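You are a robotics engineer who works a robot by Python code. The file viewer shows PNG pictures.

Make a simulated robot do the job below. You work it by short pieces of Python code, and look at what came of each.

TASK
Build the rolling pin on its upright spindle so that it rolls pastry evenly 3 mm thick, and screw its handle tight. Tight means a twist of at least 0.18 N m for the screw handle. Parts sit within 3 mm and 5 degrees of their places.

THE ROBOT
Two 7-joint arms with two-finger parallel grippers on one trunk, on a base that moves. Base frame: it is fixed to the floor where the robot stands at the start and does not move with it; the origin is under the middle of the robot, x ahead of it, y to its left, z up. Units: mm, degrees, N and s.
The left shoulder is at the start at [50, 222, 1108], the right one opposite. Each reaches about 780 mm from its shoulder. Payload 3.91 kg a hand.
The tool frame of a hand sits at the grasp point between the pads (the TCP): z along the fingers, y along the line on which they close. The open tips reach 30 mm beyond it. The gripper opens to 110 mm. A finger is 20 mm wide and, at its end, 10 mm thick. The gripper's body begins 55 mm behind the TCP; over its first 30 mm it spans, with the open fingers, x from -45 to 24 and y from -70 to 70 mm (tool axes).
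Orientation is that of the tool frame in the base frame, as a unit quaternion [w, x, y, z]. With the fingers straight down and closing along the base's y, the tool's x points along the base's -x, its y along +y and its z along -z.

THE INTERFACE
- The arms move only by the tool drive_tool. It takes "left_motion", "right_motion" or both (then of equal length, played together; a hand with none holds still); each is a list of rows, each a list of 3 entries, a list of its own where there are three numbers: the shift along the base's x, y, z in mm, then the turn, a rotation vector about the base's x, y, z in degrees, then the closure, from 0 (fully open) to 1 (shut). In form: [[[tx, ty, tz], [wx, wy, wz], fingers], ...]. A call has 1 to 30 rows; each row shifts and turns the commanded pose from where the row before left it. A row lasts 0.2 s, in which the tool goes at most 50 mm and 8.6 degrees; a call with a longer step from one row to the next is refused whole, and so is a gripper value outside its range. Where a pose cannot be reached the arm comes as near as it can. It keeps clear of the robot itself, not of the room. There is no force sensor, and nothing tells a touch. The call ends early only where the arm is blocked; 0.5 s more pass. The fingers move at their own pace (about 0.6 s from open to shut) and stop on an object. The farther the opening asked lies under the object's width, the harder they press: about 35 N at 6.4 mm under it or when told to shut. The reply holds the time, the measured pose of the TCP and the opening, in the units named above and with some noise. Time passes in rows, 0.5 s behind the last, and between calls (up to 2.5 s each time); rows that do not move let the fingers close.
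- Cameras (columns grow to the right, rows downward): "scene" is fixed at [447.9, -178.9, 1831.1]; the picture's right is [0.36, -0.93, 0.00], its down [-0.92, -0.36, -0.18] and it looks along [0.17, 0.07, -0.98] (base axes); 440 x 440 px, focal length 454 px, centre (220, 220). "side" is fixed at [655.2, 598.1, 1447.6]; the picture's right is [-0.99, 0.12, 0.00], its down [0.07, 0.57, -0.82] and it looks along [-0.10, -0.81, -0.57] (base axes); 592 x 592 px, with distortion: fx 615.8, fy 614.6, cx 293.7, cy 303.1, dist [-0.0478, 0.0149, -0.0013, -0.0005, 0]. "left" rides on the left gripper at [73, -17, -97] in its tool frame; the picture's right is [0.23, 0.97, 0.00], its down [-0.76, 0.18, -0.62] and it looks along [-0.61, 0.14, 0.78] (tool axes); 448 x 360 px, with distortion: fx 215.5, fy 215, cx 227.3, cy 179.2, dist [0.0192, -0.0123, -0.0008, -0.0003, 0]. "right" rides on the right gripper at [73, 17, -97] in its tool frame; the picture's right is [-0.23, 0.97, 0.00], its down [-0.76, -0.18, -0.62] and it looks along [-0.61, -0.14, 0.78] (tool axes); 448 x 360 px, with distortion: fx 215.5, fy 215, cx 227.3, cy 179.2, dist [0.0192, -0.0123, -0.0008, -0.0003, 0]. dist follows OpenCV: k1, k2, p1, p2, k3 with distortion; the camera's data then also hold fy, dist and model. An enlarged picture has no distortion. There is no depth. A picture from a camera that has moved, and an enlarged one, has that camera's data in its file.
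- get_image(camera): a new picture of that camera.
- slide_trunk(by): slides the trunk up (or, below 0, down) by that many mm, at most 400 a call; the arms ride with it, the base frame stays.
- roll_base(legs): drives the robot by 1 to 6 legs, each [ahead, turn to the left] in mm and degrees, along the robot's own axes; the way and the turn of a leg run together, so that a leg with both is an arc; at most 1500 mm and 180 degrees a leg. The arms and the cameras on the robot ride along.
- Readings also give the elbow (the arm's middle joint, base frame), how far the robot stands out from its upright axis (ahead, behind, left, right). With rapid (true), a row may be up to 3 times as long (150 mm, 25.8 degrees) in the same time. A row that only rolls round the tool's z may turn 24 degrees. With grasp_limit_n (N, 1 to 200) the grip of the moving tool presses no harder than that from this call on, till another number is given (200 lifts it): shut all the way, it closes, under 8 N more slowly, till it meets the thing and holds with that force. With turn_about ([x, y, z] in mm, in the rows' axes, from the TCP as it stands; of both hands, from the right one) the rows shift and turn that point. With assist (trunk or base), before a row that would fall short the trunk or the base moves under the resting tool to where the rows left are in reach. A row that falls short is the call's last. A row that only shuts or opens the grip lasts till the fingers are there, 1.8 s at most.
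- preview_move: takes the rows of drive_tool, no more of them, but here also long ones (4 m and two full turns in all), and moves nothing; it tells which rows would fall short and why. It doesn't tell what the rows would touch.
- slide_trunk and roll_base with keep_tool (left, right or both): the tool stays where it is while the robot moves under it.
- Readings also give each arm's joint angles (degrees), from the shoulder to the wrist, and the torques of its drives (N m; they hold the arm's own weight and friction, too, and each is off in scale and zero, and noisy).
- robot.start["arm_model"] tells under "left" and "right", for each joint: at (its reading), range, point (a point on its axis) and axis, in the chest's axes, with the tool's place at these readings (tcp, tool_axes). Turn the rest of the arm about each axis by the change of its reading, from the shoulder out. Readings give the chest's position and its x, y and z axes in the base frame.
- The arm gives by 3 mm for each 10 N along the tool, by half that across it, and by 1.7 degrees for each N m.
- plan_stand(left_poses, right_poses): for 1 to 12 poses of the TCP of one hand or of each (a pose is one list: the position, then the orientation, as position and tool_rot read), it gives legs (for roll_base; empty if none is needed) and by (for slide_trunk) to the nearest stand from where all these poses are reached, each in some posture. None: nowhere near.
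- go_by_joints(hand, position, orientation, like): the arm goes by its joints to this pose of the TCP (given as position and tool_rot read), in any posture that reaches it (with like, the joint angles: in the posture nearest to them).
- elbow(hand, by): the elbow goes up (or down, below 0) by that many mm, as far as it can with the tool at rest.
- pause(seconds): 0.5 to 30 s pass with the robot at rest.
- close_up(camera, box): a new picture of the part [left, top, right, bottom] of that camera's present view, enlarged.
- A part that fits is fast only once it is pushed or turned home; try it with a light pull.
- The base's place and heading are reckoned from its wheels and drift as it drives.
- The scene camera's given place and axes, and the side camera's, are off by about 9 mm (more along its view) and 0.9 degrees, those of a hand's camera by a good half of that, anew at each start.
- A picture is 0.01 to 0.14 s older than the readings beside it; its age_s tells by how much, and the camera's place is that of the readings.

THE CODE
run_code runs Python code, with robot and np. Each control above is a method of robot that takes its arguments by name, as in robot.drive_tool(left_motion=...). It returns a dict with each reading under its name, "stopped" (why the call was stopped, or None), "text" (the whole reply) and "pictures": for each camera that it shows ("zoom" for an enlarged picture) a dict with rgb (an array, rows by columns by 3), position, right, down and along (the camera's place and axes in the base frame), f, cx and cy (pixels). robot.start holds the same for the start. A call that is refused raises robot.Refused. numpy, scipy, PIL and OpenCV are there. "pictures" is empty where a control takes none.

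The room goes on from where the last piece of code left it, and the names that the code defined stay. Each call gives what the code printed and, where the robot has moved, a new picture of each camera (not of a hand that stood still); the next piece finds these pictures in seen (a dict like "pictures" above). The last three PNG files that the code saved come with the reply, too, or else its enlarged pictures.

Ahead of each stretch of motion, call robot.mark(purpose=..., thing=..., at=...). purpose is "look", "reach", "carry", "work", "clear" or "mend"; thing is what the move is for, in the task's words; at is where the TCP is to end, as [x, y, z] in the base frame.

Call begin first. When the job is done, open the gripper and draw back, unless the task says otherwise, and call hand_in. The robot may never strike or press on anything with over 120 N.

Request:
begin()

```text
The code runs in /workdir/runs/start0.
clock: 0.0
left_position: [338.5, 47.0, 1121.2]
left_tool_rot: [-0.001, 0.0, 1.0, 0.0]
left_grip_width: 109.9
left_joint angles: [104.7, 20.2, -66.1, 103.5, -68.1, 113.7, -89.0]
left_joint torques: [11.31, 0.08, 4.73, -1.6, 0.06, -0.06, 0.03]
left_elbow: [325.2, 307.1, 1190.9]
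right_position: [298.8, -164.0, 1221.5]
right_tool_rot: [0.0, 0.0, 1.0, 0.0]
right_grip_width: 110.1
right_joint angles: [134.9, 41.9, -82.6, 103.0, -45.2, 115.2, -106.0]
right_joint torques: [4.9, -3.15, 2.37, -1.94, 0.02, 0.1, -0.1]
right_elbow: [214.4, -405.5, 1274.5]
trunk travel left (down, up): [-350.0, 132.0]
robot x, y, heading: [2.2, -1.9, 0.1]
stands out: [395.0, 293.0, 371.0, 470.0]
chest position: [-0.2, -0.2, 1107.8]
chest axes: [[1.0, 0.0, 0.0], [0.0, 1.0, 0.0], [0.0, 0.0, 1.0]]
at 0 s; pictures: scene, right, left, side
```

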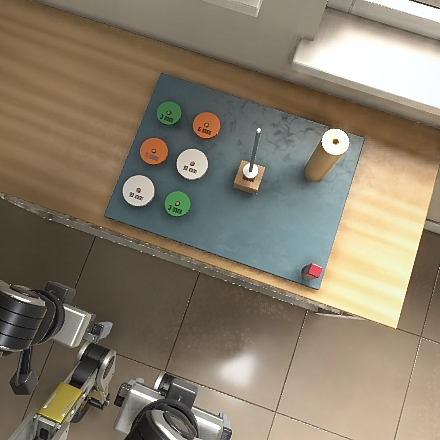

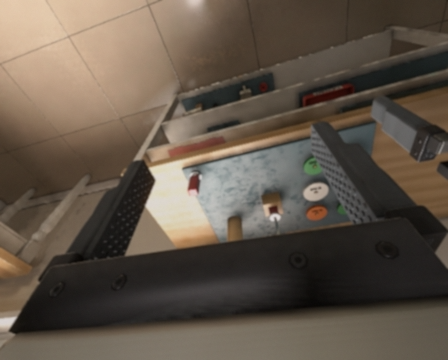

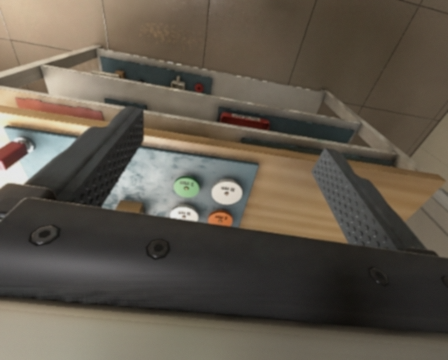

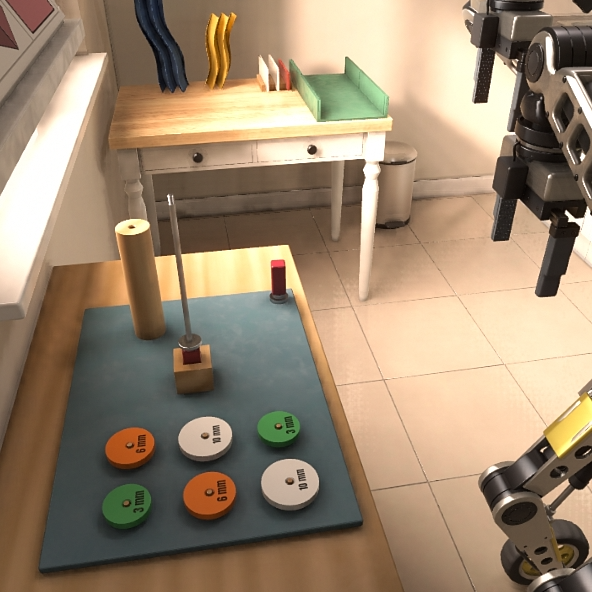

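```python
import pickle, json
print(robot.start.keys())
for k,v in robot.start['pictures'].items():
    print(k,{a:b for a,b in v.items() if a!='rgb'})
print(robot.start['arm_model'])
from PIL import Image
Z={}
def zoom(cam,box,name):
    r=robot.close_up(camera=cam,box=box)
    p=r['pictures']['zoom']
    Z[name]=p
    Image.fromarray(p['rgb']).save(name+'.png')
    print(name,p['rgb'].shape,{a:b for a,b in p.items() if a!='rgb'})
    return p
zoom('side',[90,400,330,540],'s_rings')
zoom('side',[100,180,310,400],'s_spin')
zoom('scene',[110,90,230,230],'c_rings')
```

```text
dict_keys(['stopped', 'text', 'clock', 'left_position', 'left_tool_rot', 'left_grip_width', 'left_joint angles', 'left_joint torques', 'left_elbow', 'right_position', 'right_tool_rot', 'right_grip_width', 'right_joint angles', 'right_joint torques', 'right_elbow', 'trunk travel left (down, up)', 'robot x, y, heading', 'stands out', 'chest position', 'chest axes', 'pictures', 'arm_model'])
scene {'position': array([ 447.9, -178.9, 1831.1]), 'right': array([ 0.3637, -0.9315,  0.    ]), 'down': array([-0.9162, -0.3577, -0.1809]), 'along': array([ 0.1685,  0.0658, -0.9835]), 'f': 454.1, 'cx': 220.0, 'cy': 220.0, 'age_s': 0.093}
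right {'position': array([ 225.4, -149.1, 1318.1]), 'right': array([0.2267, 0.974 , 0.001 ]), 'down': array([ 0.7617, -0.178 ,  0.6229]), 'along': array([ 0.6069, -0.1404, -0.7823]), 'f': 215.5, 'cx': 227.3, 'cy': 179.2, 'fy': 215.0, 'dist': array([ 0.0192, -0.0123, -0.0008, -0.0003,  0.    ]), 'model': 'radial', 'age_s': 0.027}
left {'position': array([ 266. ,   28.7, 1218.3]), 'right': array([-2.270e-01,  9.739e-01, -9.000e-04]), 'down': array([0.7605, 0.1779, 0.6245]), 'along': array([ 0.6084,  0.1411, -0.781 ]), 'f': 215.5, 'cx': 227.3, 'cy': 179.2, 'fy': 215.0, 'dist': array([ 0.0192, -0.0123, -0.0008, -0.0003,  0.    ]), 'model': 'radial', 'age_s': 0.052}
side {'position': array([ 655.2,  598.1, 1447.6]), 'right': array([-0.9922,  0.1243,  0.    ]), 'down': array([ 0.0715,  0.5702, -0.8184]), 'along': array([-0.1017, -0.812 , -0.5747]), 'f': 615.8, 'cx': 293.7, 'cy': 303.1, 'fy': 614.6, 'dist': array([-0.0478,  0.0149, -0.0013, -0.0005,  0.    ]), 'model': 'radial', 'age_s': 0.11}
{'left': {'at': [104.69, 20.15, -66.12, 103.53, -68.08, 113.74, -88.98], 'range': [[-66.0, 170.0], [-23.0, 147.0], [-147.0, 147.0], [2.0, 144.0], [-164.0, 164.0], [-115.0, 115.0], [-172.0, 172.0]], 'point': [[50.0, 157.8, 0.0], [50.0, 222.2, 0.0], [131.1, 253.0, 21.3], [324.3, 307.6, 80.3], [341.4, 225.9, 124.2], [338.3, 46.7, 203.1], [338.3, 46.7, 148.1]], 'axis': [[0.0, -1.0, 0.0], [-0.2536, 0.0, 0.9673], [-0.9081, -0.3445, -0.2381], [0.3668, -0.38, -0.8491], [0.016, 0.9152, -0.4026], [0.9998, -0.0175, 0.0001], [-0.0001, 0.0001, 1.0]], 'slides': [False, False, False, False, False, False, False], 'tcp': [338.3, 46.7, 13.1], 'tool_axes': [[-1.0, -0.0004, -0.0001], [-0.0004, 1.0, -0.0001], [0.0001, -0.0001, -1.0]]}, 'right': {'at': [134.9, 41.92, -82.59, 103.03, -45.19, 115.16, -105.99], 'range':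 [[-66.0, 170.0], [-23.0, 147.0], [-147.0, 147.0], [2.0, 144.0], [-164.0, 164.0], [-115.0, 115.0], [-172.0, 172.0]], 'point': [[50.0, -157.8, 0.0], [50.0, -222.2, 0.0], [97.1, -281.9, 46.9], [214.4, -406.3, 167.5], [249.4, -335.9, 219.5], [298.3, -165.6, 303.0], [298.4, -165.5, 248.0]], 'axis': [[0.0, -1.0, 0.0], [0.7058, 0.0, -0.7084], [0.5271, -0.668, 0.5252], [-0.7609, -0.0959, 0.6417], [0.2497, 0.8695, 0.4262], [-0.9611, 0.2761, -0.0001], [0.0004, 0.001, -1.0]], 'slides': [False, False, False, False, False, False, False], 'tcp': [298.4, -165.4, 113.0], 'tool_axes': [[-1.0, 0.0007, -0.0004], [0.0007, 1.0, 0.001], [0.0004, 0.001, -1.0]]}}
s_rings (592, 592, 3) {'position': array([ 655.2,  598.1, 1447.6]), 'right': array([-0.9922,  0.1243,  0.    ]), 'down': array([ 0.0715,  0.5702, -0.8184]), 'along': array([-0.1017, -0.812 , -0.5747]), 'f': 1501.4, 'cx': 502.5, 'cy': -115.9, 'age_s': 0.11}
s_spin (592, 592, 3) {'position': array([ 655.2,  598.1, 1447.6]), 'right': array([-0.9922,  0.1243,  0.    ]), 'down': array([ 0.0715,  0.5702, -0.8184]), 'along': array([-0.1017, -0.812 , -0.5747]), 'f': 1644.1, 'cx': 534.2, 'cy': 330.8, 'age_s': 0.11}
c_rings (440, 440, 3) {'position': array([ 447.9, -178.9, 1831.1]), 'right': array([ 0.3637, -0.9315,  0.    ]), 'down': array([-0.9162, -0.3577, -0.1809]), 'along': array([ 0.1685,  0.0658, -0.9835]), 'f': 1427.1, 'cx': 377.1, 'cy': 408.6, 'age_s': 0.093}
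at 0 s; pictures: s_rings.png, s_spin.png, c_rings.png
```

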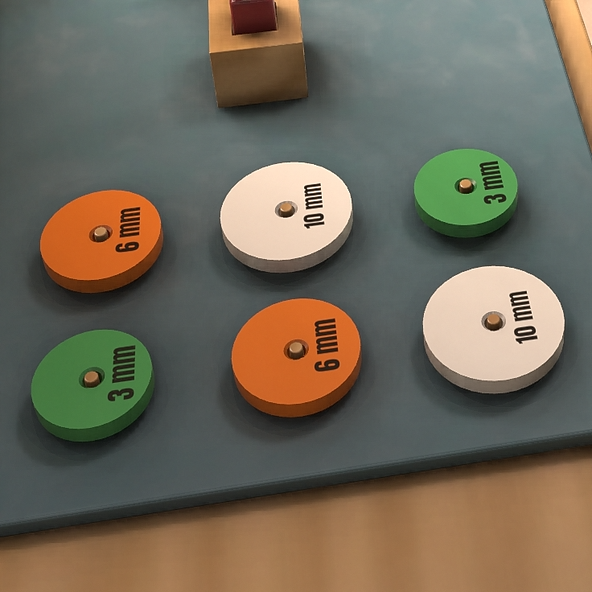

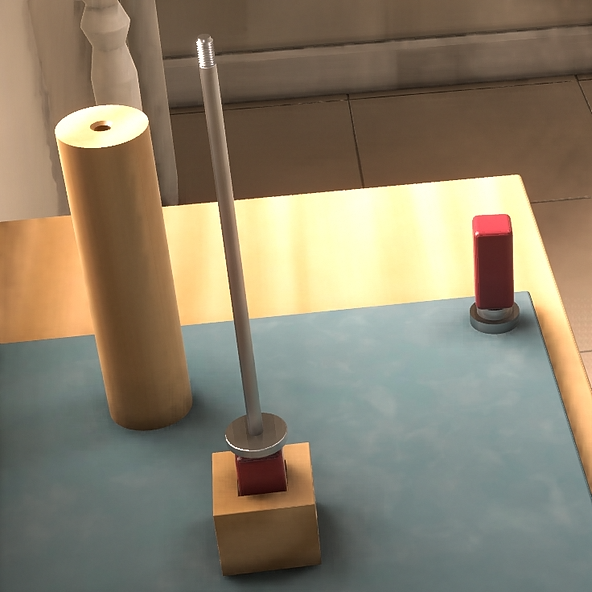

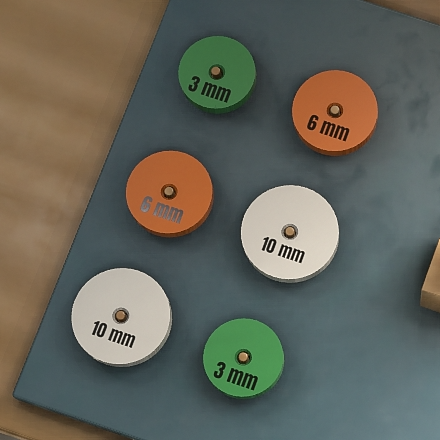

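```python
zoom('side',[230,235,330,335],'s_handle')
zoom('side',[140,310,240,410],'s_base')
zoom('side',[100,180,200,280],'s_tops')
```

```text
s_handle (592, 592, 3) {'position': array([ 655.2,  598.1, 1447.6]), 'right': array([-0.9922,  0.1243,  0.    ]), 'down': array([ 0.0715,  0.5702, -0.8184]), 'along': array([-0.1017, -0.812 , -0.5747]), 'f': 3636.8, 'cx': 376.9, 'cy': 402.9, 'age_s': 0.11}
s_base (592, 592, 3) {'position': array([ 655.2,  598.1, 1447.6]), 'right': array([-0.9922,  0.1243,  0.    ]), 'down': array([ 0.0715,  0.5702, -0.8184]), 'along': array([-0.1017, -0.812 , -0.5747]), 'f': 3618.4, 'cx': 907.0, 'cy': -40.9, 'age_s': 0.11}
s_tops (592, 592, 3) {'position': array([ 655.2,  598.1, 1447.6]), 'right': array([-0.9922,  0.1243,  0.    ]), 'down': array([ 0.0715,  0.5702, -0.8184]), 'along': array([-0.1017, -0.812 , -0.5747]), 'f': 3612.3, 'cx': 1142.2, 'cy': 727.3, 'age_s': 0.11}
at 0 s; pictures: s_handle.png, s_base.png, s_tops.png
```

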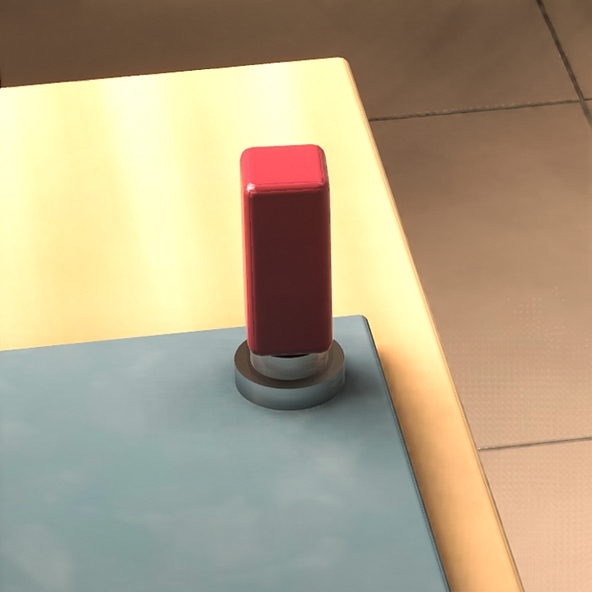

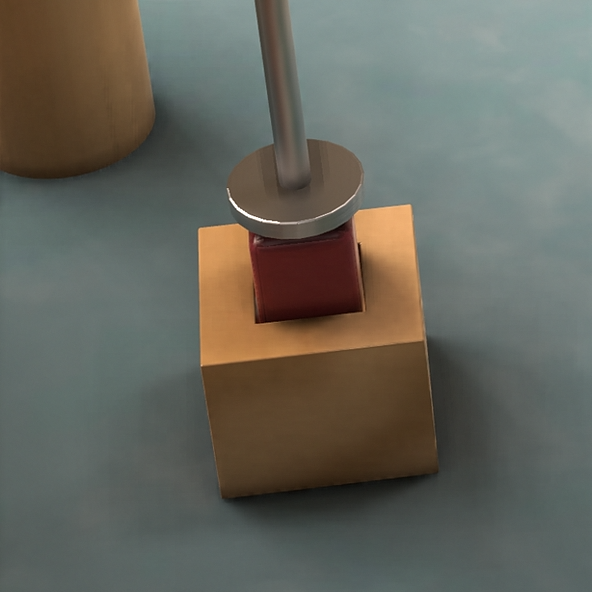

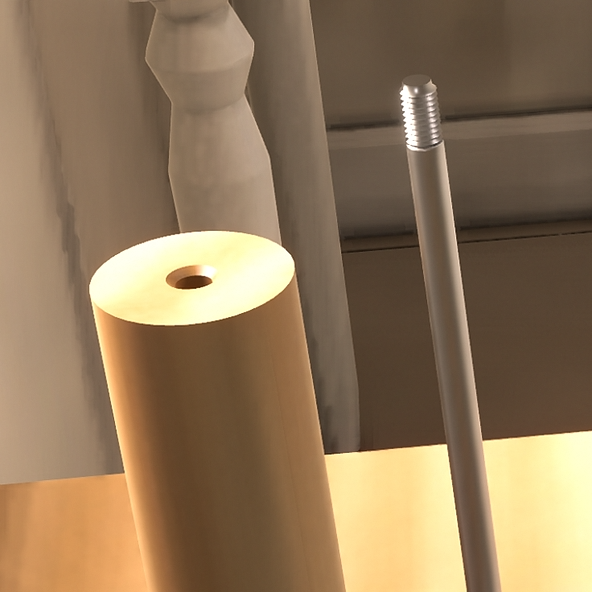

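```python
zoom('scene',[275,235,349,309],'c_handle')
zoom('scene',[215,122,289,196],'c_spin')
zoom('scene',[290,115,364,189],'c_barrel')
```

```text
c_handle (440, 440, 3) {'position': array([ 447.9, -178.9, 1831.1]), 'right': array([ 0.3637, -0.9315,  0.    ]), 'down': array([-0.9162, -0.3577, -0.1809]), 'along': array([ 0.1685,  0.0658, -0.9835]), 'f': 2699.9, 'cx': -327.0, 'cy': -89.2, 'age_s': 0.093}
c_spin (440, 440, 3) {'position': array([ 447.9, -178.9, 1831.1]), 'right': array([ 0.3637, -0.9315,  0.    ]), 'down': array([-0.9162, -0.3577, -0.1809]), 'along': array([ 0.1685,  0.0658, -0.9835]), 'f': 2699.9, 'cx': 29.7, 'cy': 582.7, 'age_s': 0.093}
c_barrel (440, 440, 3) {'position': array([ 447.9, -178.9, 1831.1]), 'right': array([ 0.3637, -0.9315,  0.    ]), 'down': array([-0.9162, -0.3577, -0.1809]), 'along': array([ 0.1685,  0.0658, -0.9835]), 'f': 2699.9, 'cx': -416.2, 'cy': 624.3, 'age_s': 0.093}
at 0 s; pictures: c_handle.png, c_spin.png, c_barrel.png
```

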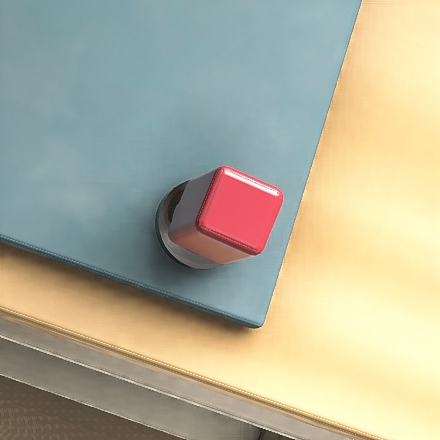

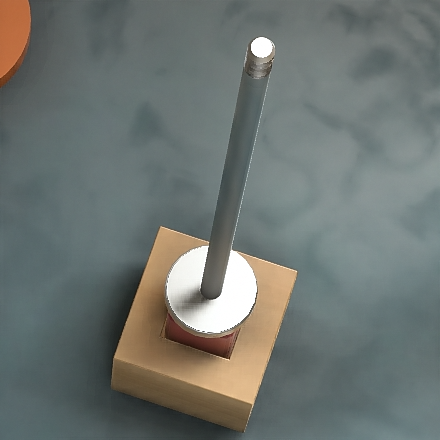

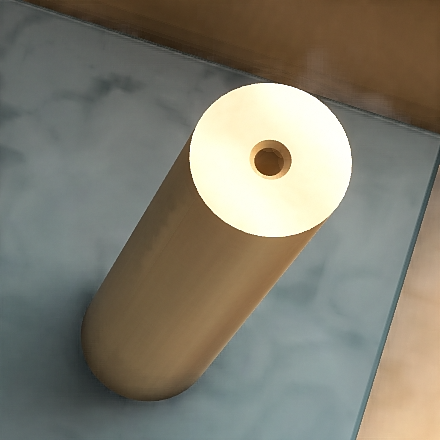

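```python
zoom('side',[230,380,330,480],'s_g1')
zoom('side',[78,456,178,556],'s_g2')
zoom('scene',[140,165,214,239],'c_g1')
```

```text
s_g1 (592, 592, 3) {'position': array([ 655.2,  598.1, 1447.6]), 'right': array([-0.9922,  0.1243,  0.    ]), 'down': array([ 0.0715,  0.5702, -0.8184]), 'along': array([-0.1017, -0.812 , -0.5747]), 'f': 3606.3, 'cx': 376.5, 'cy': -451.8, 'age_s': 0.11}
s_g2 (592, 592, 3) {'position': array([ 655.2,  598.1, 1447.6]), 'right': array([-0.9922,  0.1243,  0.    ]), 'down': array([ 0.0715,  0.5702, -0.8184]), 'along': array([-0.1017, -0.812 , -0.5747]), 'f': 3535.2, 'cx': 1257.0, 'cy': -884.2, 'age_s': 0.11}
c_g1 (440, 440, 3) {'position': array([ 447.9, -178.9, 1831.1]), 'right': array([ 0.3637, -0.9315,  0.    ]), 'down': array([-0.9162, -0.3577, -0.1809]), 'along': array([ 0.1685,  0.0658, -0.9835]), 'f': 2699.9, 'cx': 475.7, 'cy': 327.0, 'age_s': 0.093}
at 0 s; pictures: s_g1.png, s_g2.png, c_g1.png
```

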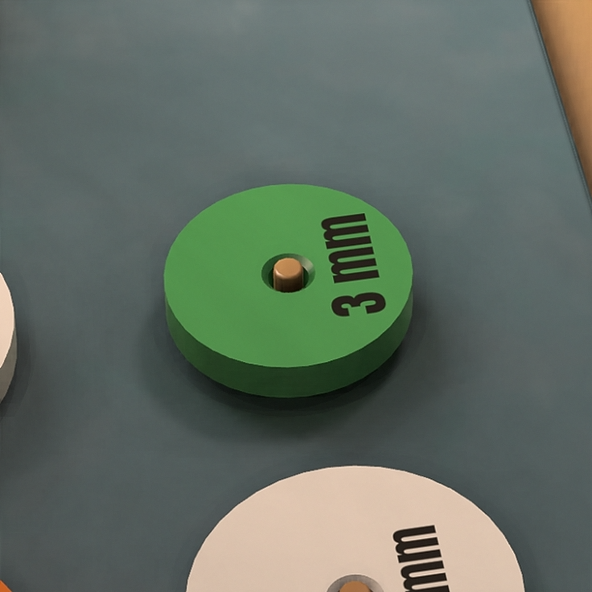

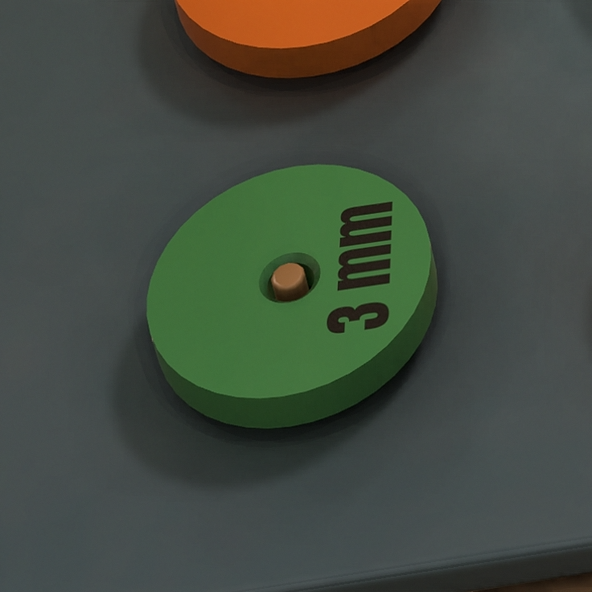

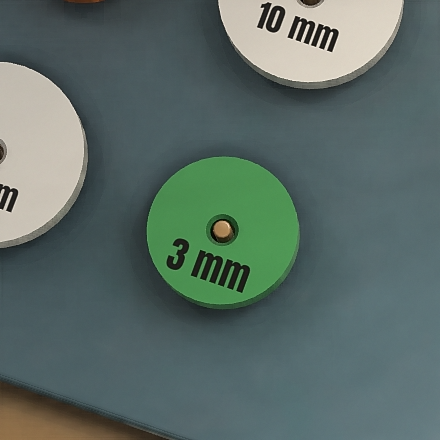

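```python
import cv2
from scipy.spatial.transform import Rotation as Rot
def ray(p,u,v):
    if 'dist' in p and p.get('dist') is not None:
        K=np.array([[p['f'],0,p['cx']],[0,p.get('fy',p['f']),p['cy']],[0,0,1]])
        x,y=cv2.undistortPoints(np.array([[[u,v]]],float),K,np.array(p['dist']))[0,0]
    else:
        x=(u-p['cx'])/p['f'];y=(v-p['cy'])/p['f']
    d=p['right']*x+p['down']*y+p['along']
    return np.array(p['position']),d/np.linalg.norm(d)
def tri(*obs):
    A=np.zeros((3,3));b=np.zeros(3);rs=[]
    for p,u,v in obs:
        o,d=ray(p,u,v);M=np.eye(3)-np.outer(d,d);A+=M;b+=M@o;rs.append((o,M))
    X=np.linalg.solve(A,b)
    return X.round(1),[round(float(np.linalg.norm(M@(X-o))),1) for o,M in rs]
def onz(p,u,v,z):
    o,d=ray(p,u,v);return o+d*(z-o[2])/d[2]
def proj(p,X):
    X=np.atleast_2d(np.array(X,float))-p['position']
    c=np.stack([X@p['right'],X@p['down'],X@p['along']],1)
    x=c[:,0]/c[:,2];y=c[:,1]/c[:,2]
    if p.get('dist') is not None:
        k1,k2,p1,p2,k3=p['dist'];r2=x*x+y*y;k=1+k1*r2+k2*r2*r2+k3*r2**3
        x,y=x*k+2*p1*x*y+p2*(r2+2*x*x),y*k+p1*(r2+2*y*y)+2*p2*x*y
    return np.stack([p['f']*x+p['cx'],p.get('fy',p['f'])*y+p['cy']],1)
print('g1',tri((Z['s_g1'],288,274),(Z['c_g1'],222,230)))
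print('g2',tri((Z['s_g2'],290,277),(Z['c_rings'],217,72)))
print('o1',tri((Z['s_rings'],101,234),(Z['c_rings'],334.5,110)))
print('o2',tri((Z['s_rings'],296,349),(Z['c_rings'],169,191)))
print('w1',tri((Z['s_rings'],287,210),(Z['c_rings'],289.5,231)))
print('w2',tri((Z['s_rings'],493,321),(Z['c_rings'],120.5,316)))
print('spin top',tri((Z['s_tops'],417,80),(Z['c_spin'],262,47)))
print('collar top',tri((Z['s_base'],295,181),(Z['c_spin'],211,289)))
print('barrel top',tri((Z['s_tops'],192,277),(Z['c_barrel'],271,159.5)))
print('handle top',tri((Z['s_handle'],284,165),(Z['c_handle'],241,209)))
print('mat corner',tri((Z['s_handle'],366,316),(Z['c_handle'],262,326)))
print('block c1',tri((Z['s_base'],201,366),(Z['c_spin'],161,227)))
print('block c2',tri((Z['s_base'],426,340),(Z['c_spin'],113,358)))
print('block c3',tri((Z['s_base'],411,205),(Z['c_spin'],251,403)))
print('block c4',tri((Z['s_base'],199,228),(Z['c_spin'],297,271)))
print('block b2',tri((Z['s_base'],438,472),(Z['c_spin'],112,389)))
S=robot.start['pictures']
print(robot.start['text'])
```

```text
g1 (array([611.4,  -4.1, 815.6]), [10.5, 10.5])
g2 (array([810.6,  97.6, 811.1]), [9.5, 9.5])
o1 (array([814.3,   3.1, 812.4]), [9.4, 9.4])
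o2 (array([708.9,  95. , 813.7]), [10.4, 10.4])
w1 (array([ 7.127e+02, -3.000e-01,  8.142e+02]), [10.4, 10.4])
w2 (array([607.4,  91.5, 815.2]), [10.7, 10.7])
spin top (array([ 728. , -135.7, 1116.1]), [7.3, 7.3])
collar top (array([ 728.5, -136. ,  876.3]), [9.0, 9.0])
barrel top (array([ 805. , -273.8, 1000.8]), [7.4, 7.4])
handle top (array([ 575.3, -338. ,  878. ]), [9.3, 9.3])
mat corner (array([ 547.2, -373.1,  797.8]), [10.2, 10.2])
block c1 (array([ 755. , -108.2,  841.4]), [9.0, 9.0])
block c2 (array([ 699.1, -109.3,  843. ]), [9.7, 9.7])
block c3 (array([ 701.9, -164. ,  843.3]), [9.4, 9.4])
block c4 (array([ 757.2, -162.5,  842.4]), [9.0, 9.0])
block b2 (array([ 699.5, -110.2,  796.7]), [9.7, 9.7])
clock: 0.0
left_position: [338.5, 47.0, 1121.2]
left_tool_rot: [-0.001, 0.0, 1.0, 0.0]
left_grip_width: 109.9
left_joint angles: [104.7, 20.2, -66.1, 103.5, -68.1, 113.7, -89.0]
left_joint torques: [11.31, 0.08, 4.73, -1.6, 0.06, -0.06, 0.03]
left_elbow: [325.2, 307.1, 1190.9]
right_position: [298.8, -164.0, 1221.5]
right_tool_rot: [0.0, 0.0, 1.0, 0.0]
right_grip_width: 110.1
right_joint angles: [134.9, 41.9, -82.6, 103.0, -45.2, 115.2, -106.0]
right_joint torques: [4.9, -3.15, 2.37, -1.94, 0.02, 0.1, -0.1]
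right_elbow: [214.4, -405.5, 1274.5]
trunk travel left (down, up): [-350.0, 132.0]
robot x, y, heading: [2.2, -1.9, 0.1]
stands out: [395.0, 293.0, 371.0, 470.0]
chest position: [-0.2, -0.2, 1107.8]
chest axes: [[1.0, 0.0, 0.0], [0.0, 1.0, 0.0], [0.0, 0.0, 1.0]]
at 0 s; pictures: none, as the robot has not moved
```

```python
zoom('side',[440,130,592,310],'s_lg')
zoom('side',[440,0,560,120],'s_rg')
zoom('scene',[0,240,240,440],'c_hands')
```

```text
s_lg (592, 592, 3) {'position': array([ 655.2,  598.1, 1447.6]), 'right': array([-0.9922,  0.1243,  0.    ]), 'down': array([ 0.0715,  0.5702, -0.8184]), 'along': array([-0.1017, -0.812 , -0.5747]), 'f': 1994.4, 'cx': -417.2, 'cy': 568.6, 'age_s': 0.11}
s_rg (592, 592, 3) {'position': array([ 655.2,  598.1, 1447.6]), 'right': array([-0.9922,  0.1243,  0.    ]), 'down': array([ 0.0715,  0.5702, -0.8184]), 'along': array([-0.1017, -0.812 , -0.5747]), 'f': 2935.1, 'cx': -701.2, 'cy': 1471.2, 'age_s': 0.11}
c_hands (440, 440, 3) {'position': array([ 447.9, -178.9, 1831.1]), 'right': array([ 0.3637, -0.9315,  0.    ]), 'down': array([-0.9162, -0.3577, -0.1809]), 'along': array([ 0.1685,  0.0658, -0.9835]), 'f': 832.5, 'cx': 403.3, 'cy': 36.7, 'age_s': 0.093}
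at 0 s; pictures: s_lg.png, s_rg.png, c_hands.png
```

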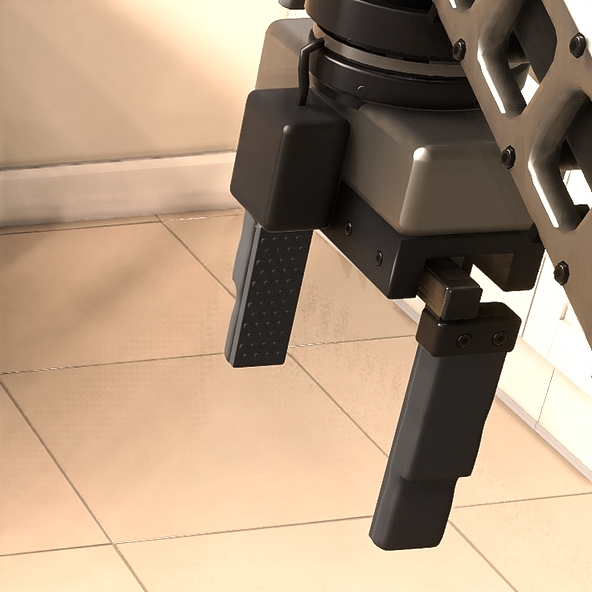

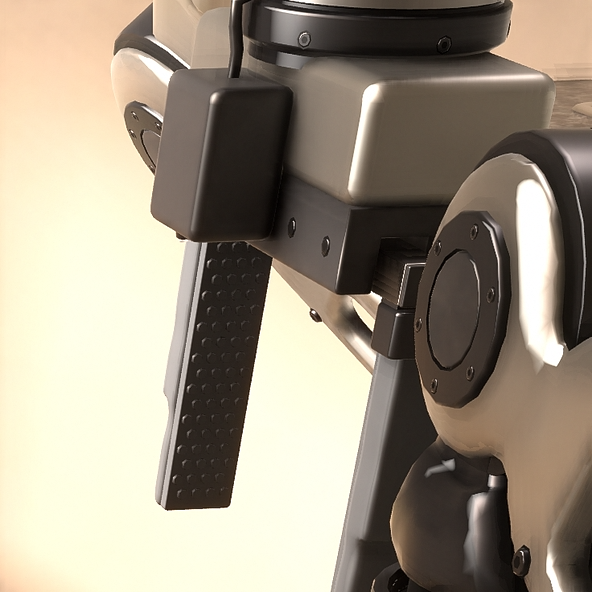

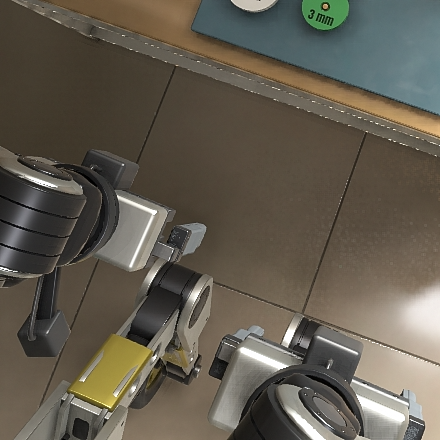

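```python
zoom('right',[170,130,350,250],'r0')
zoom('left',[100,140,270,240],'l0')
zoom('left',[0,90,160,220],'l0b')
```

```text
r0 (358, 448, 3) {'position': array([ 225.4, -149.1, 1318.1]), 'right': array([0.2267, 0.974 , 0.001 ]), 'down': array([ 0.7617, -0.178 ,  0.6229]), 'along': array([ 0.6069, -0.1404, -0.7823]), 'f': 538.2, 'cx': 142.8, 'cy': 152.1, 'age_s': 0.027}
l0 (358, 448, 3) {'position': array([ 266. ,   28.7, 1218.3]), 'right': array([-2.270e-01,  9.739e-01, -9.000e-04]), 'down': array([0.7605, 0.1779, 0.6245]), 'along': array([ 0.6084,  0.1411, -0.781 ]), 'f': 570.4, 'cx': 334.9, 'cy': 150.5, 'age_s': 0.052}
l0b (358, 448, 3) {'position': array([ 266. ,   28.7, 1218.3]), 'right': array([-2.270e-01,  9.739e-01, -9.000e-04]), 'down': array([0.7605, 0.1779, 0.6245]), 'along': array([ 0.6084,  0.1411, -0.781 ]), 'f': 595.1, 'cx': 628.2, 'cy': 245.4, 'age_s': 0.052}
at 0 s; pictures: r0.png, l0.png, l0b.png
```

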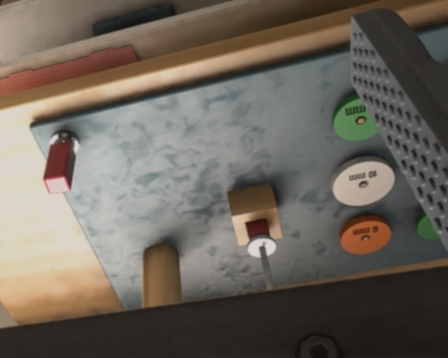

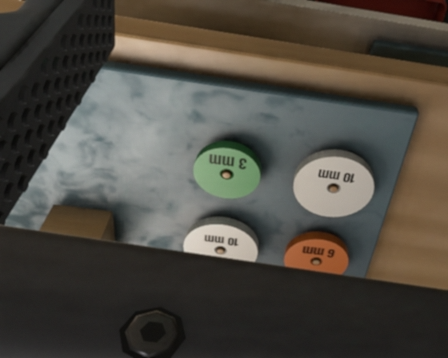

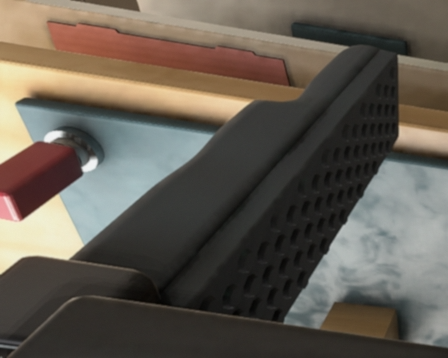

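```python
from scipy.optimize import least_squares
AM=robot.start['arm_model']
def fk(h,q,chest=np.array([0,0,1107.8]),full=False):
    m=AM[h];R=np.eye(3);t=np.zeros(3);pts=[];axs=[]
    for i in range(7):
        a=np.array(m['axis'][i]);a=a/np.linalg.norm(a);p=np.array(m['point'][i])
        pts.append(R@p+t+chest);axs.append(R@a)
        Ri=Rot.from_rotvec(a*np.radians(q[i]-m['at'][i])).as_matrix()
        t=R@(p-Ri@p)+t;R=R@Ri
    P=R@np.array(m['tcp'])+t+chest;Rt=R@np.array(m['tool_axes']).T
    return (P,Rt,pts,axs) if full else (P,Rt)
def q2R(q): return Rot.from_quat([q[1],q[2],q[3],q[0]]).as_matrix()
def R2q(R):
    x,y,z,w=Rot.from_matrix(R).as_quat();return [float(w),float(x),float(y),float(z)]
def toolR(yaw,pitch):
    # fingers point along heading yaw, pitch deg below horizontal; camera on top / far side
    a=np.radians(pitch);y=np.radians(yaw)
    f=np.array([np.cos(y),np.sin(y),0]);up=np.array([0,0,1.])
    z=f*np.cos(a)-up*np.sin(a);x=f*np.sin(a)+up*np.cos(a)
    return np.stack([x,np.cross(z,x),z],1)
def ik(h,P,R,chest,q0,w=0.02):
    rg=np.array(AM[h]['range'])
    def f(q):
        p,r=fk(h,q,chest)
        return np.r_[p-P,np.degrees(Rot.from_matrix(r@R.T).as_rotvec())*3,w*(q-q0)]
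    s=least_squares(f,np.clip(q0,rg[:,0]+1.1,rg[:,1]-1.1),bounds=(rg[:,0]+1,rg[:,1]-1))
    return s.x,np.linalg.norm(s.fun[:6])
sc=S['scene'];sd=S['side']
for uv in [(0,194),(200,262),(396,328),(0,204),(300,310)]:
    print(onz(sc,*uv,792).round())
for uv in [(289,245),(402,591),(53,266)]:
    print(onz(sd,*uv,792).round())
print('sill',tri((sd,107,53),(sc,439,100)), tri((sd,24,305),(sc,294,64)))
for h in ['left','right']:
    P,R,pts,axs=fk(h,AM[h]['at'],full=True)
    print(np.linalg.norm(pts[3]-pts[1]),np.linalg.norm(pts[5]-pts[3]),np.linalg.norm(P-pts[5]))
def pose(P,R): return [float(x) for x in P]+R2q(R)
Lp=[pose([595,5,828],toolR(-20,38)),pose([712,-128,1150],toolR(-30,38)),pose([712,-128,900],toolR(-30,38)),pose([795,98,828],toolR(-10,45))]
Rp=[pose([805,-274,940],toolR(10,20)),pose([728,-136,1280],toolR(20,20)),pose([728,-136,1030],toolR(20,20)),pose([575,-338,870],toolR(0,90)),pose([728,-136,1200],toolR(0,90))]
print(robot.plan_stand(left_poses=Lp,right_poses=Rp)['text'])
```

```text
[496. 395. 792.]
[ 518. -102.  792.]
[ 541. -564.  792.]
[474. 384. 792.]
[ 500. -351.  792.]
[ 522. -545.  792.]
[489. 245. 792.]
[1010. -520.  792.]
sill (array([ 812.4, -360.9, 1239.3]), [5.2, 5.2]) (array([ 952. , -144.1,  956.8]), [9.2, 9.2])
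298.2980724040972 288.69473497104167 190.0
298.28915501573306 288.67966675884884 190.00013157890183
legs: [[150.0, 0.0], [0.0, 15.0]]
by: 0.0
at 0 s; pictures: scene, side
```

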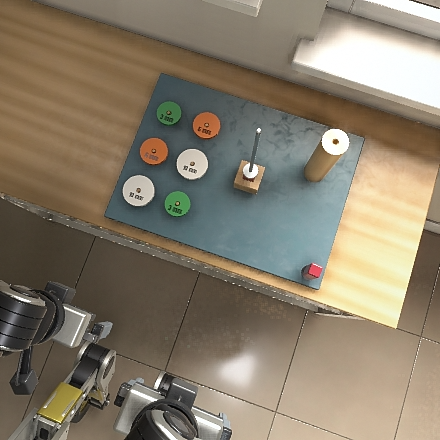

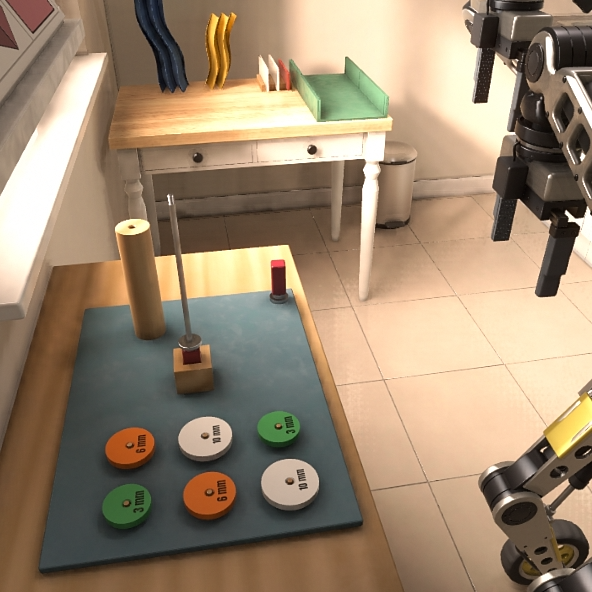

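```python
print('wheel front',onz(sd,502,560,70).round(),onz(sd,480,485,350).round())
Ls={'g1':([595,5,828],toolR(-20,38)),'top':([712,-128,1150],toolR(-30,38)),'low':([712,-128,900],toolR(-30,38)),'g2':([795,104,828],toolR(-20,45))}
Rs={'bar':([805,-274,940],toolR(10,20)),'bartop':([728,-136,1280],toolR(20,20)),'barlow':([728,-136,1030],toolR(20,20)),'h':([575,-338,870],toolR(0,90)),'htop':([728,-136,1200],toolR(0,90)),'hlow':([728,-136,1160],toolR(0,90))}
def best(h,P,R,chest):
    out=[]
    for q0 in ([60,20,-40,90,-50,40,60],[60,20,-40,90,-50,80,-60],[80,20,-60,60,-30,60,0]):
        q,e=ik(h,np.array(P,float),R,chest,np.array(q0,float));out.append((round(e,1),q.round().tolist()))
    return min(out)
for bx,tz in [(150,0),(150,60),(170,60),(170,120),(130,60)]:
    ch=np.array([bx,0,1107.8+tz]);print('---',bx,tz)
    for k,(P,R) in Ls.items(): print('L',k,best('left',P,R,ch))
    for k,(P,R) in Rs.items(): print('R',k,best('right',P,R,ch))
```

```text
wheel front [  40. -190.   70.] [ 142. -210.  350.]
--- 150 0
L g1 (np.float64(0.5), [102.0, 8.0, -137.0, 116.0, -163.0, 62.0, 128.0])
L top (np.float64(0.0), [91.0, -5.0, -57.0, 72.0, -134.0, 80.0, 37.0])
L low (np.float64(0.0), [54.0, -3.0, -60.0, 78.0, -163.0, 64.0, 36.0])
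L g2 (np.float64(0.0), [47.0, 16.0, -42.0, 72.0, -151.0, 58.0, 14.0])
R bar (np.float64(0.0), [32.0, 17.0, -2.0, 88.0, -152.0, 51.0, -9.0])
R bartop (np.float64(0.0), [87.0, 26.0, -35.0, 93.0, -133.0, 84.0, 25.0])
R barlow (np.float64(0.0), [36.0, 13.0, -14.0, 112.0, -159.0, 71.0, 6.0])
R h (np.float64(0.0), [52.0, 63.0, -51.0, 103.0, -105.0, 98.0, 33.0])
R htop (np.float64(12.6), [119.0, -4.0, -103.0, 8.0, -71.0, 114.0, 13.0])
R hlow (np.float64(0.3), [114.0, -3.0, -88.0, 11.0, -86.0, 114.0, 15.0])
--- 150 60
L g1 (np.float64(10.3), [98.0, -2.0, -146.0, 107.0, -163.0, 60.0, 138.0])
L top (np.float64(0.0), [80.0, -5.0, -56.0, 78.0, -144.0, 80.0, 37.0])
L low (np.float64(0.0), [62.0, 1.0, -81.0, 73.0, -158.0, 52.0, 54.0])
L g2 (np.float64(0.0), [42.0, 13.0, -40.0, 64.0, -154.0, 49.0, 10.0])
R bar (np.float64(0.0), [28.0, 12.0, 2.0, 83.0, -151.0, 43.0, -18.0])
R bartop (np.float64(0.0), [75.0, 25.0, -30.0, 101.0, -139.0, 83.0, 24.0])
R barlow (np.float64(0.0), [26.0, 6.0, -9.0, 110.0, -162.0, 64.0, -4.0])
R h (np.float64(0.0), [45.0, 61.0, -52.0, 100.0, -110.0, 91.0, 32.0])
R htop (np.float64(0.0), [110.0, 4.0, -78.0, 27.0, -92.0, 114.0, 24.0])
R hlow (np.float64(0.0), [104.0, 10.0, -76.0, 39.0, -93.0, 111.0, 30.0])
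--- 170 60
L g1 (np.float64(10.5), [98.0, -3.0, -146.0, 111.0, -163.0, 64.0, 140.0])
L top (np.float64(0.0), [78.0, -4.0, -55.0, 83.0, -145.0, 84.0, 39.0])
L low (np.float64(0.0), [60.0, 3.0, -81.0, 78.0, -161.0, 55.0, 56.0])
L g2 (np.float64(0.0), [38.0, 13.0, -36.0, 71.0, -157.0, 52.0, 11.0])
R bar (np.float64(0.0), [24.0, 10.0, 4.0, 88.0, -152.0, 46.0, -20.0])
R bartop (np.float64(0.0), [73.0, 26.0, -28.0, 106.0, -139.0, 87.0, 26.0])
R barlow (np.float64(0.0), [22.0, 5.0, -8.0, 115.0, -163.0, 66.0, -5.0])
R h (np.float64(0.0), [42.0, 64.0, -51.0, 105.0, -110.0, 89.0, 34.0])
R htop (np.float64(0.0), [110.0, 11.0, -80.0, 42.0, -87.0, 114.0, 33.0])
R hlow (np.float64(0.0), [103.0, 15.0, -73.0, 51.0, -93.0, 113.0, 37.0])
--- 170 120
L g1 (np.float64(21.6), [87.0, -4.0, -146.0, 100.0, -163.0, 63.0, 135.0])
L top (np.float64(0.0), [67.0, -5.0, -55.0, 86.0, -154.0, 81.0, 37.0])
L low (np.float64(0.1), [64.0, 1.0, -96.0, 70.0, -163.0, 45.0, 70.0])
L g2 (np.float64(0.0), [35.0, 9.0, -34.0, 60.0, -159.0, 42.0, 6.0])
R bar (np.float64(0.0), [22.0, 8.0, 6.0, 80.0, -147.0, 37.0, -30.0])
R bartop (np.float64(0.0), [60.0, 23.0, -23.0, 112.0, -146.0, 85.0, 22.0])
R barlow (np.float64(0.0), [15.0, -2.0, -3.0, 111.0, -162.0, 58.0, -17.0])
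R h (np.float64(0.0), [36.0, 60.0, -52.0, 99.0, -115.0, 83.0, 32.0])
R htop (np.float64(0.0), [100.0, 16.0, -73.0, 54.0, -94.0, 112.0, 38.0])
R hlow (np.float64(0.0), [95.0, 18.0, -72.0, 59.0, -96.0, 109.0, 40.0])
--- 130 60
L g1 (np.float64(9.8), [98.0, -2.0, -146.0, 104.0, -163.0, 56.0, 136.0])
L top (np.float64(0.0), [82.0, -5.0, -57.0, 72.0, -141.0, 76.0, 35.0])
L low (np.float64(0.0), [64.0, -0.0, -82.0, 67.0, -155.0, 48.0, 52.0])
L g2 (np.float64(0.0), [48.0, 12.0, -44.0, 56.0, -149.0, 45.0, 10.0])
R bar (np.float64(0.0), [32.0, 14.0, -2.0, 76.0, -150.0, 40.0, -18.0])
R bartop (np.float64(0.0), [76.0, 25.0, -31.0, 96.0, -139.0, 80.0, 22.0])
R barlow (np.float64(0.0), [29.0, 7.0, -10.0, 105.0, -161.0, 62.0, -3.0])
R h (np.float64(0.0), [48.0, 58.0, -53.0, 95.0, -111.0, 91.0, 30.0])
R htop (np.float64(7.3), [112.0, -4.0, -84.0, 8.0, -91.0, 110.0, 13.0])
R hlow (np.float64(0.1), [107.0, 1.0, -84.0, 20.0, -90.0, 108.0, 20.0])
at 0 s; pictures: none, as the robot has not moved
```

```python
def tcp_for(center,R,off): return np.array(center,float)-R@np.array(off,float)
def margin_ik(h,P,R,chest):
    rg=np.array(AM[h]['range']);res=[]
    for q3 in range(-130,-19,10):
        def f(q):
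            p,r=fk(h,q,chest)
            return np.r_[p-P,np.degrees(Rot.from_matrix(r@R.T).as_rotvec())*3,(q[2]-q3)]
        s=least_squares(f,np.array([70,20,q3,80,-110,70,30.]))
        if s.cost<0.5:
            m=np.minimum(s.x-rg[:,0],rg[:,1]-s.x)
            res.append((round(float(m[:6].min())),s.x.round().astype(int).tolist()))
    return (max(res),sum(r[0]>3 for r in res)) if res else None
for bx,tz in [(200,120),(200,60)]:
    ch=np.array([bx,0,1107.8+tz]);print('---',bx,tz)
    for yw in (-30,-45,-60):
        R=toolR(yw,38)
        for k,c in {'g1':[611,-4,810],'top':[728,-136,1130],'low':[728,-136,882],'g2':[811,98,810]}.items():
            print('L',yw,k,margin_ik('left',tcp_for(c,R,[-4,0,23]),R,ch))
    for yw in (10,30,45):
        R=toolR(yw,30)
        for k,c in {'bar':[805,-274,950],'top':[728,-136,1280],'low':[728,-136,1036]}.items():
            print('R',yw,k,margin_ik('right',tcp_for(c,R,[0,0,12]),R,ch))
    for k,c in {'h':[575,-338,870],'htop':[728,-136,1200],'hlow':[728,-136,1160]}.items():
        print('R',k,margin_ik('right',np.array(c,float),toolR(0,90),ch))
```

```text
--- 200 120
L -30 g1 ((-15, [-15, -10, -20, 106, -179, 44, -20]), 0)
L -30 top ((29, [96, 6, -90, 92, -130, 64, 67]), 8)
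L -30 low ((6, [86, -8, -130, 77, -158, 42, 109]), 2)
L -30 g2 ((21, [35, 22, -50, 68, -143, 29, 4]), 8)
L -45 g1 ((6, [-9, -1, -20, 105, -158, 51, -34]), 2)
L -45 top ((34, [104, 11, -100, 92, -116, 43, 54]), 10)
L -45 low ((9, [60, 8, -90, 77, -155, 37, 48]), 6)
L -45 g2 ((52, [57, 29, -90, 60, -75, 13, -38]), 12)
L -60 g1 ((28, [15, 28, -50, 100, -136, 38, -19]), 8)
L -60 top ((37, [103, 14, -100, 87, -94, 34, 21]), 11)
L -60 low ((33, [62, 10, -90, 72, -125, 26, 12]), 11)
L -60 g2 ((43, [63, 24, -100, 45, -26, 30, -89]), 12)
R 10 bar ((12, [22, 34, -20, 94, -152, 43, 13]), 5)
R 10 top ((28, [133, 45, -110, 116, -113, 59, 72]), 12)
R 10 low ((0, [91, 47, -110, 121, -164, 61, 93]), 0)
R 30 bar ((60, [59, 58, -80, 84, -90, 13, -16]), 11)
R 30 top ((32, [131, 53, -110, 112, -97, 42, 40]), 12)
R 30 low ((21, [34, 45, -40, 117, -143, 52, 24]), 10)
R 45 bar ((70, [56, 55, -70, 72, -51, 31, -66]), 10)
R 45 top ((39, [121, 57, -100, 105, -75, 41, 6]), 12)
R 45 low ((34, [92, 58, -110, 110, -124, 14, 31]), 11)
R h ((38, [71, 69, -100, 106, -105, 66, 41]), 12)
R htop ((26, [125, 19, -120, 66, -54, 89, 38]), 6)
R hlow ((27, [121, 21, -120, 71, -57, 85, 41]), 7)
--- 200 60
L -30 g1 ((-18, [81, 20, -130, 116, -182, 63, 112]), 0)
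L -30 top ((29, [106, 6, -90, 89, -119, 64, 65]), 9)
L -30 low ((14, [98, -7, -130, 85, -150, 42, 110]), 4)
L -30 g2 ((20, [49, 32, -70, 80, -144, 31, 28]), 10)
L -45 g1 ((3, [5, 20, -40, 115, -161, 53, 1]), 0)
L -45 top ((34, [105, 11, -90, 89, -109, 52, 45]), 11)
L -45 low ((16, [75, 9, -100, 85, -148, 38, 59]), 9)
L -45 g2 ((57, [63, 35, -90, 72, -96, 18, -14]), 11)
L -60 g1 ((26, [19, 31, -50, 111, -138, 46, -9]), 9)
L -60 top ((37, [104, 14, -90, 85, -90, 44, 17]), 11)
L -60 low ((35, [76, 12, -100, 80, -122, 25, 25]), 12)
L -60 g2 ((54, [65, 31, -90, 59, -52, 30, -66]), 12)
R 10 bar ((16, [37, 51, -40, 100, -148, 44, 33]), 9)
R 10 top ((36, [133, 44, -100, 108, -105, 66, 62]), 11)
R 10 low ((11, [119, 41, -130, 124, -153, 54, 105]), 9)
R 30 bar ((54, [74, 62, -90, 90, -93, 16, -5]), 11)
R 30 top ((39, [131, 51, -100, 105, -88, 51, 32]), 12)
R 30 low ((24, [85, 59, -90, 120, -139, 40, 53]), 12)
R 45 bar ((66, [68, 59, -80, 78, -51, 31, -58]), 11)
R 45 top ((46, [121, 53, -90, 98, -72, 52, 5]), 12)
R 45 low ((31, [101, 60, -110, 113, -107, 20, 21]), 12)
R h ((32, [89, 72, -110, 112, -99, 71, 41]), 12)
R htop ((18, [129, 15, -120, 57, -50, 97, 34]), 5)
R hlow ((23, [126, 18, -120, 64, -52, 92, 37]), 6)
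at 0 s; pictures: none, as the robot has not moved
```

```python
LOG=[]
def show(r,keys=None):
    LOG.append(r)
    print('stopped:',r.get('stopped'))
    print(r['text'])
robot.mark(purpose='reach',thing='first 3 mm ring',at=[538,47,1221])
r=robot.slide_trunk(by=100);show(r)
r=robot.roll_base(legs=[[200,0]]);show(r)
```

```text
stopped: None
clock: 1.8
left_position: [338.7, 47.2, 1221.2]
left_tool_rot: [-0.001, -0.001, 1.0, 0.0]
left_grip_width: 109.9
left_joint angles: [104.8, 20.1, -66.0, 103.4, -67.9, 113.9, -88.9]
left_joint torques: [12.08, -0.34, 5.22, -1.92, 0.13, 0.05, 0.0]
left_elbow: [323.0, 303.8, 1287.4]
right_position: [298.8, -164.6, 1320.2]
right_tool_rot: [0.0, 0.001, 1.0, 0.0]
right_grip_width: 110.1
right_joint angles: [135.1, 41.8, -82.6, 102.7, -45.1, 115.3, -106.0]
right_joint torques: [5.53, -3.48, 2.58, -2.29, 0.15, 0.14, -0.03]
right_elbow: [213.6, -406.4, 1375.2]
trunk travel left (down, up): [-450.0, 32.0]
robot x, y, heading: [2.2, -1.9, 0.1]
stands out: [395.0, 293.0, 371.0, 470.0]
chest position: [0.1, 0.6, 1205.9]
chest axes: [[1.0, 0.0, -0.0002], [0.0, 1.0, 0.0], [0.0002, 0.0, 1.0]]
stopped: None
clock: 3.7
left_position: [544.7, 45.1, 1220.0]
left_tool_rot: [-0.001, 0.0, 1.0, 0.0]
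left_grip_width: 109.9
left_joint angles: [104.9, 20.1, -66.0, 103.3, -67.9, 113.9, -89.0]
left_joint torques: [11.59, 0.19, 4.84, -1.87, 0.02, 0.02, -0.01]
left_elbow: [530.2, 306.4, 1286.4]
right_position: [504.4, -166.2, 1321.0]
right_tool_rot: [0.0, 0.001, 1.0, 0.0]
right_grip_width: 110.1
right_joint angles: [135.1, 41.7, -82.6, 102.7, -45.1, 115.4, -106.1]
right_joint torques: [5.4, -2.55, 2.3, -2.15, 0.0, 0.06, -0.09]
right_elbow: [421.3, -407.2, 1374.1]
trunk travel left (down, up): [-448.0, 35.0]
robot x, y, heading: [205.6, 0.1, -0.0]
stands out: [396.0, 293.0, 370.0, 469.0]
chest position: [206.9, -0.1, 1205.9]
chest axes: [[1.0, -0.0006, -0.0005], [0.0006, 1.0, 0.0], [0.0005, 0.0, 1.0]]
at 4 s; pictures: scene, right, left, side
```

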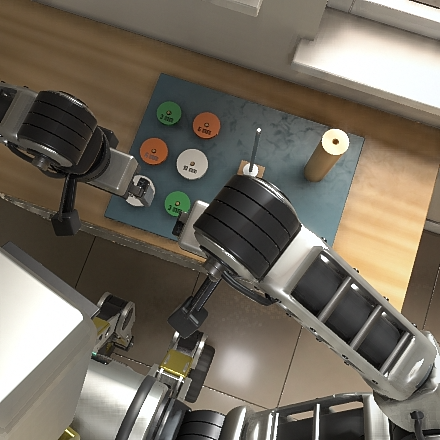

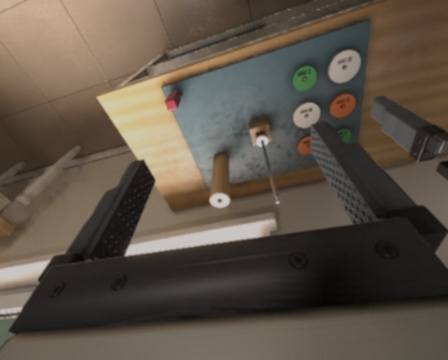

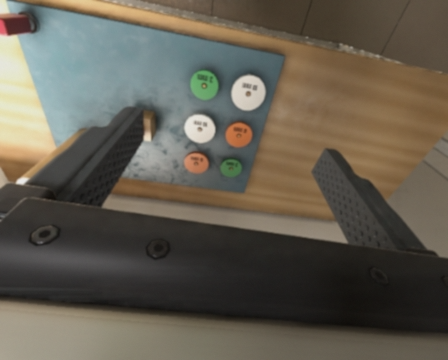

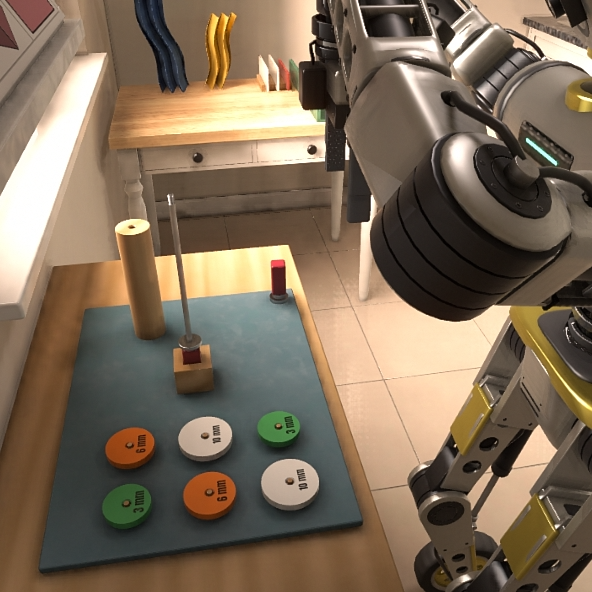

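```python
P1={k:v for k,v in seen.items()}
zoom('left',[165,55,295,195],'l1')
zoom('right',[190,105,300,215],'r1a')
zoom('right',[270,30,380,160],'r1b')
```

```text
l1 (358, 448, 3) {'position': array([ 471.8,   28.8, 1318.8]), 'right': array([-2.272e-01,  9.738e-01, -5.000e-04]), 'down': array([0.7612, 0.1779, 0.6236]), 'along': array([ 0.6074,  0.1413, -0.7817]), 'f': 553.5, 'cx': 216.9, 'cy': 317.6, 'age_s': 0.036}
r1a (358, 448, 3) {'position': array([ 433. , -148.6, 1417.5]), 'right': array([2.283e-01, 9.736e-01, 2.000e-04]), 'down': array([ 0.7623, -0.179 ,  0.6219]), 'along': array([ 0.6056, -0.1418, -0.783 ]), 'f': 701.8, 'cx': 166.4, 'cy': 241.3, 'age_s': 0.044}
r1b (358, 448, 3) {'position': array([ 433. , -148.6, 1417.5]), 'right': array([2.283e-01, 9.736e-01, 2.000e-04]), 'down': array([ 0.7623, -0.179 ,  0.6219]), 'along': array([ 0.6056, -0.1418, -0.783 ]), 'f': 597.4, 'cx': -45.2, 'cy': 411.2, 'age_s': 0.044}
at 4 s; pictures: l1.png, r1a.png, r1b.png
```

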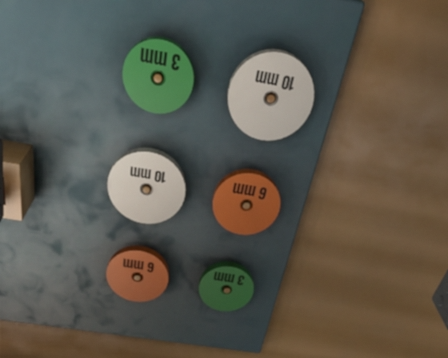

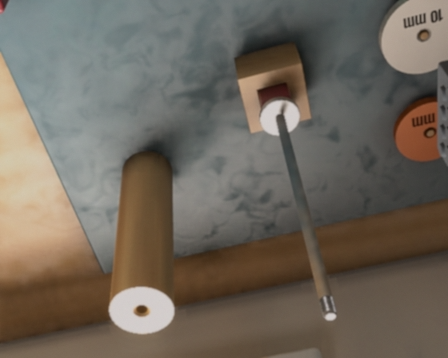

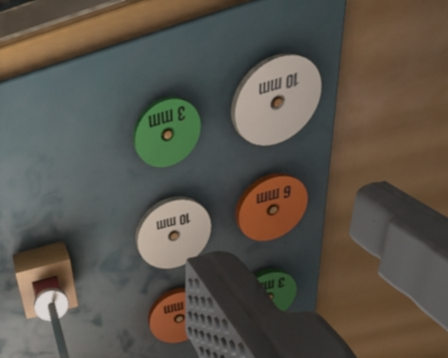

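```python
zoom('right',[135,65,215,135],'r1c')
zoom('side',[295,130,395,230],'s_l1')
zoom('scene',[110,155,190,235],'c_l1')
```

```text
r1c (358, 448, 3) {'position': array([ 433. , -148.6, 1417.5]), 'right': array([2.283e-01, 9.736e-01, 2.000e-04]), 'down': array([ 0.7623, -0.179 ,  0.6219]), 'along': array([ 0.6056, -0.1418, -0.783 ]), 'f': 1108.4, 'cx': 491.7, 'cy': 585.1, 'age_s': 0.044}
s_l1 (592, 592, 3) {'position': array([ 655.2,  598.1, 1447.6]), 'right': array([-0.9922,  0.1243,  0.    ]), 'down': array([ 0.0715,  0.5702, -0.8184]), 'along': array([-0.1017, -0.812 , -0.5747]), 'f': 3615.4, 'cx': -6.5, 'cy': 1021.8, 'age_s': 0.061}
c_l1 (440, 440, 3) {'position': array([ 447.9, -178.9, 1831.1]), 'right': array([ 0.3637, -0.9315,  0.    ]), 'down': array([-0.9162, -0.3577, -0.1809]), 'along': array([ 0.1685,  0.0658, -0.9835]), 'f': 2497.4, 'cx': 605.0, 'cy': 357.5, 'age_s': 0.111}
at 4 s; pictures: r1c.png, s_l1.png, c_l1.png
```

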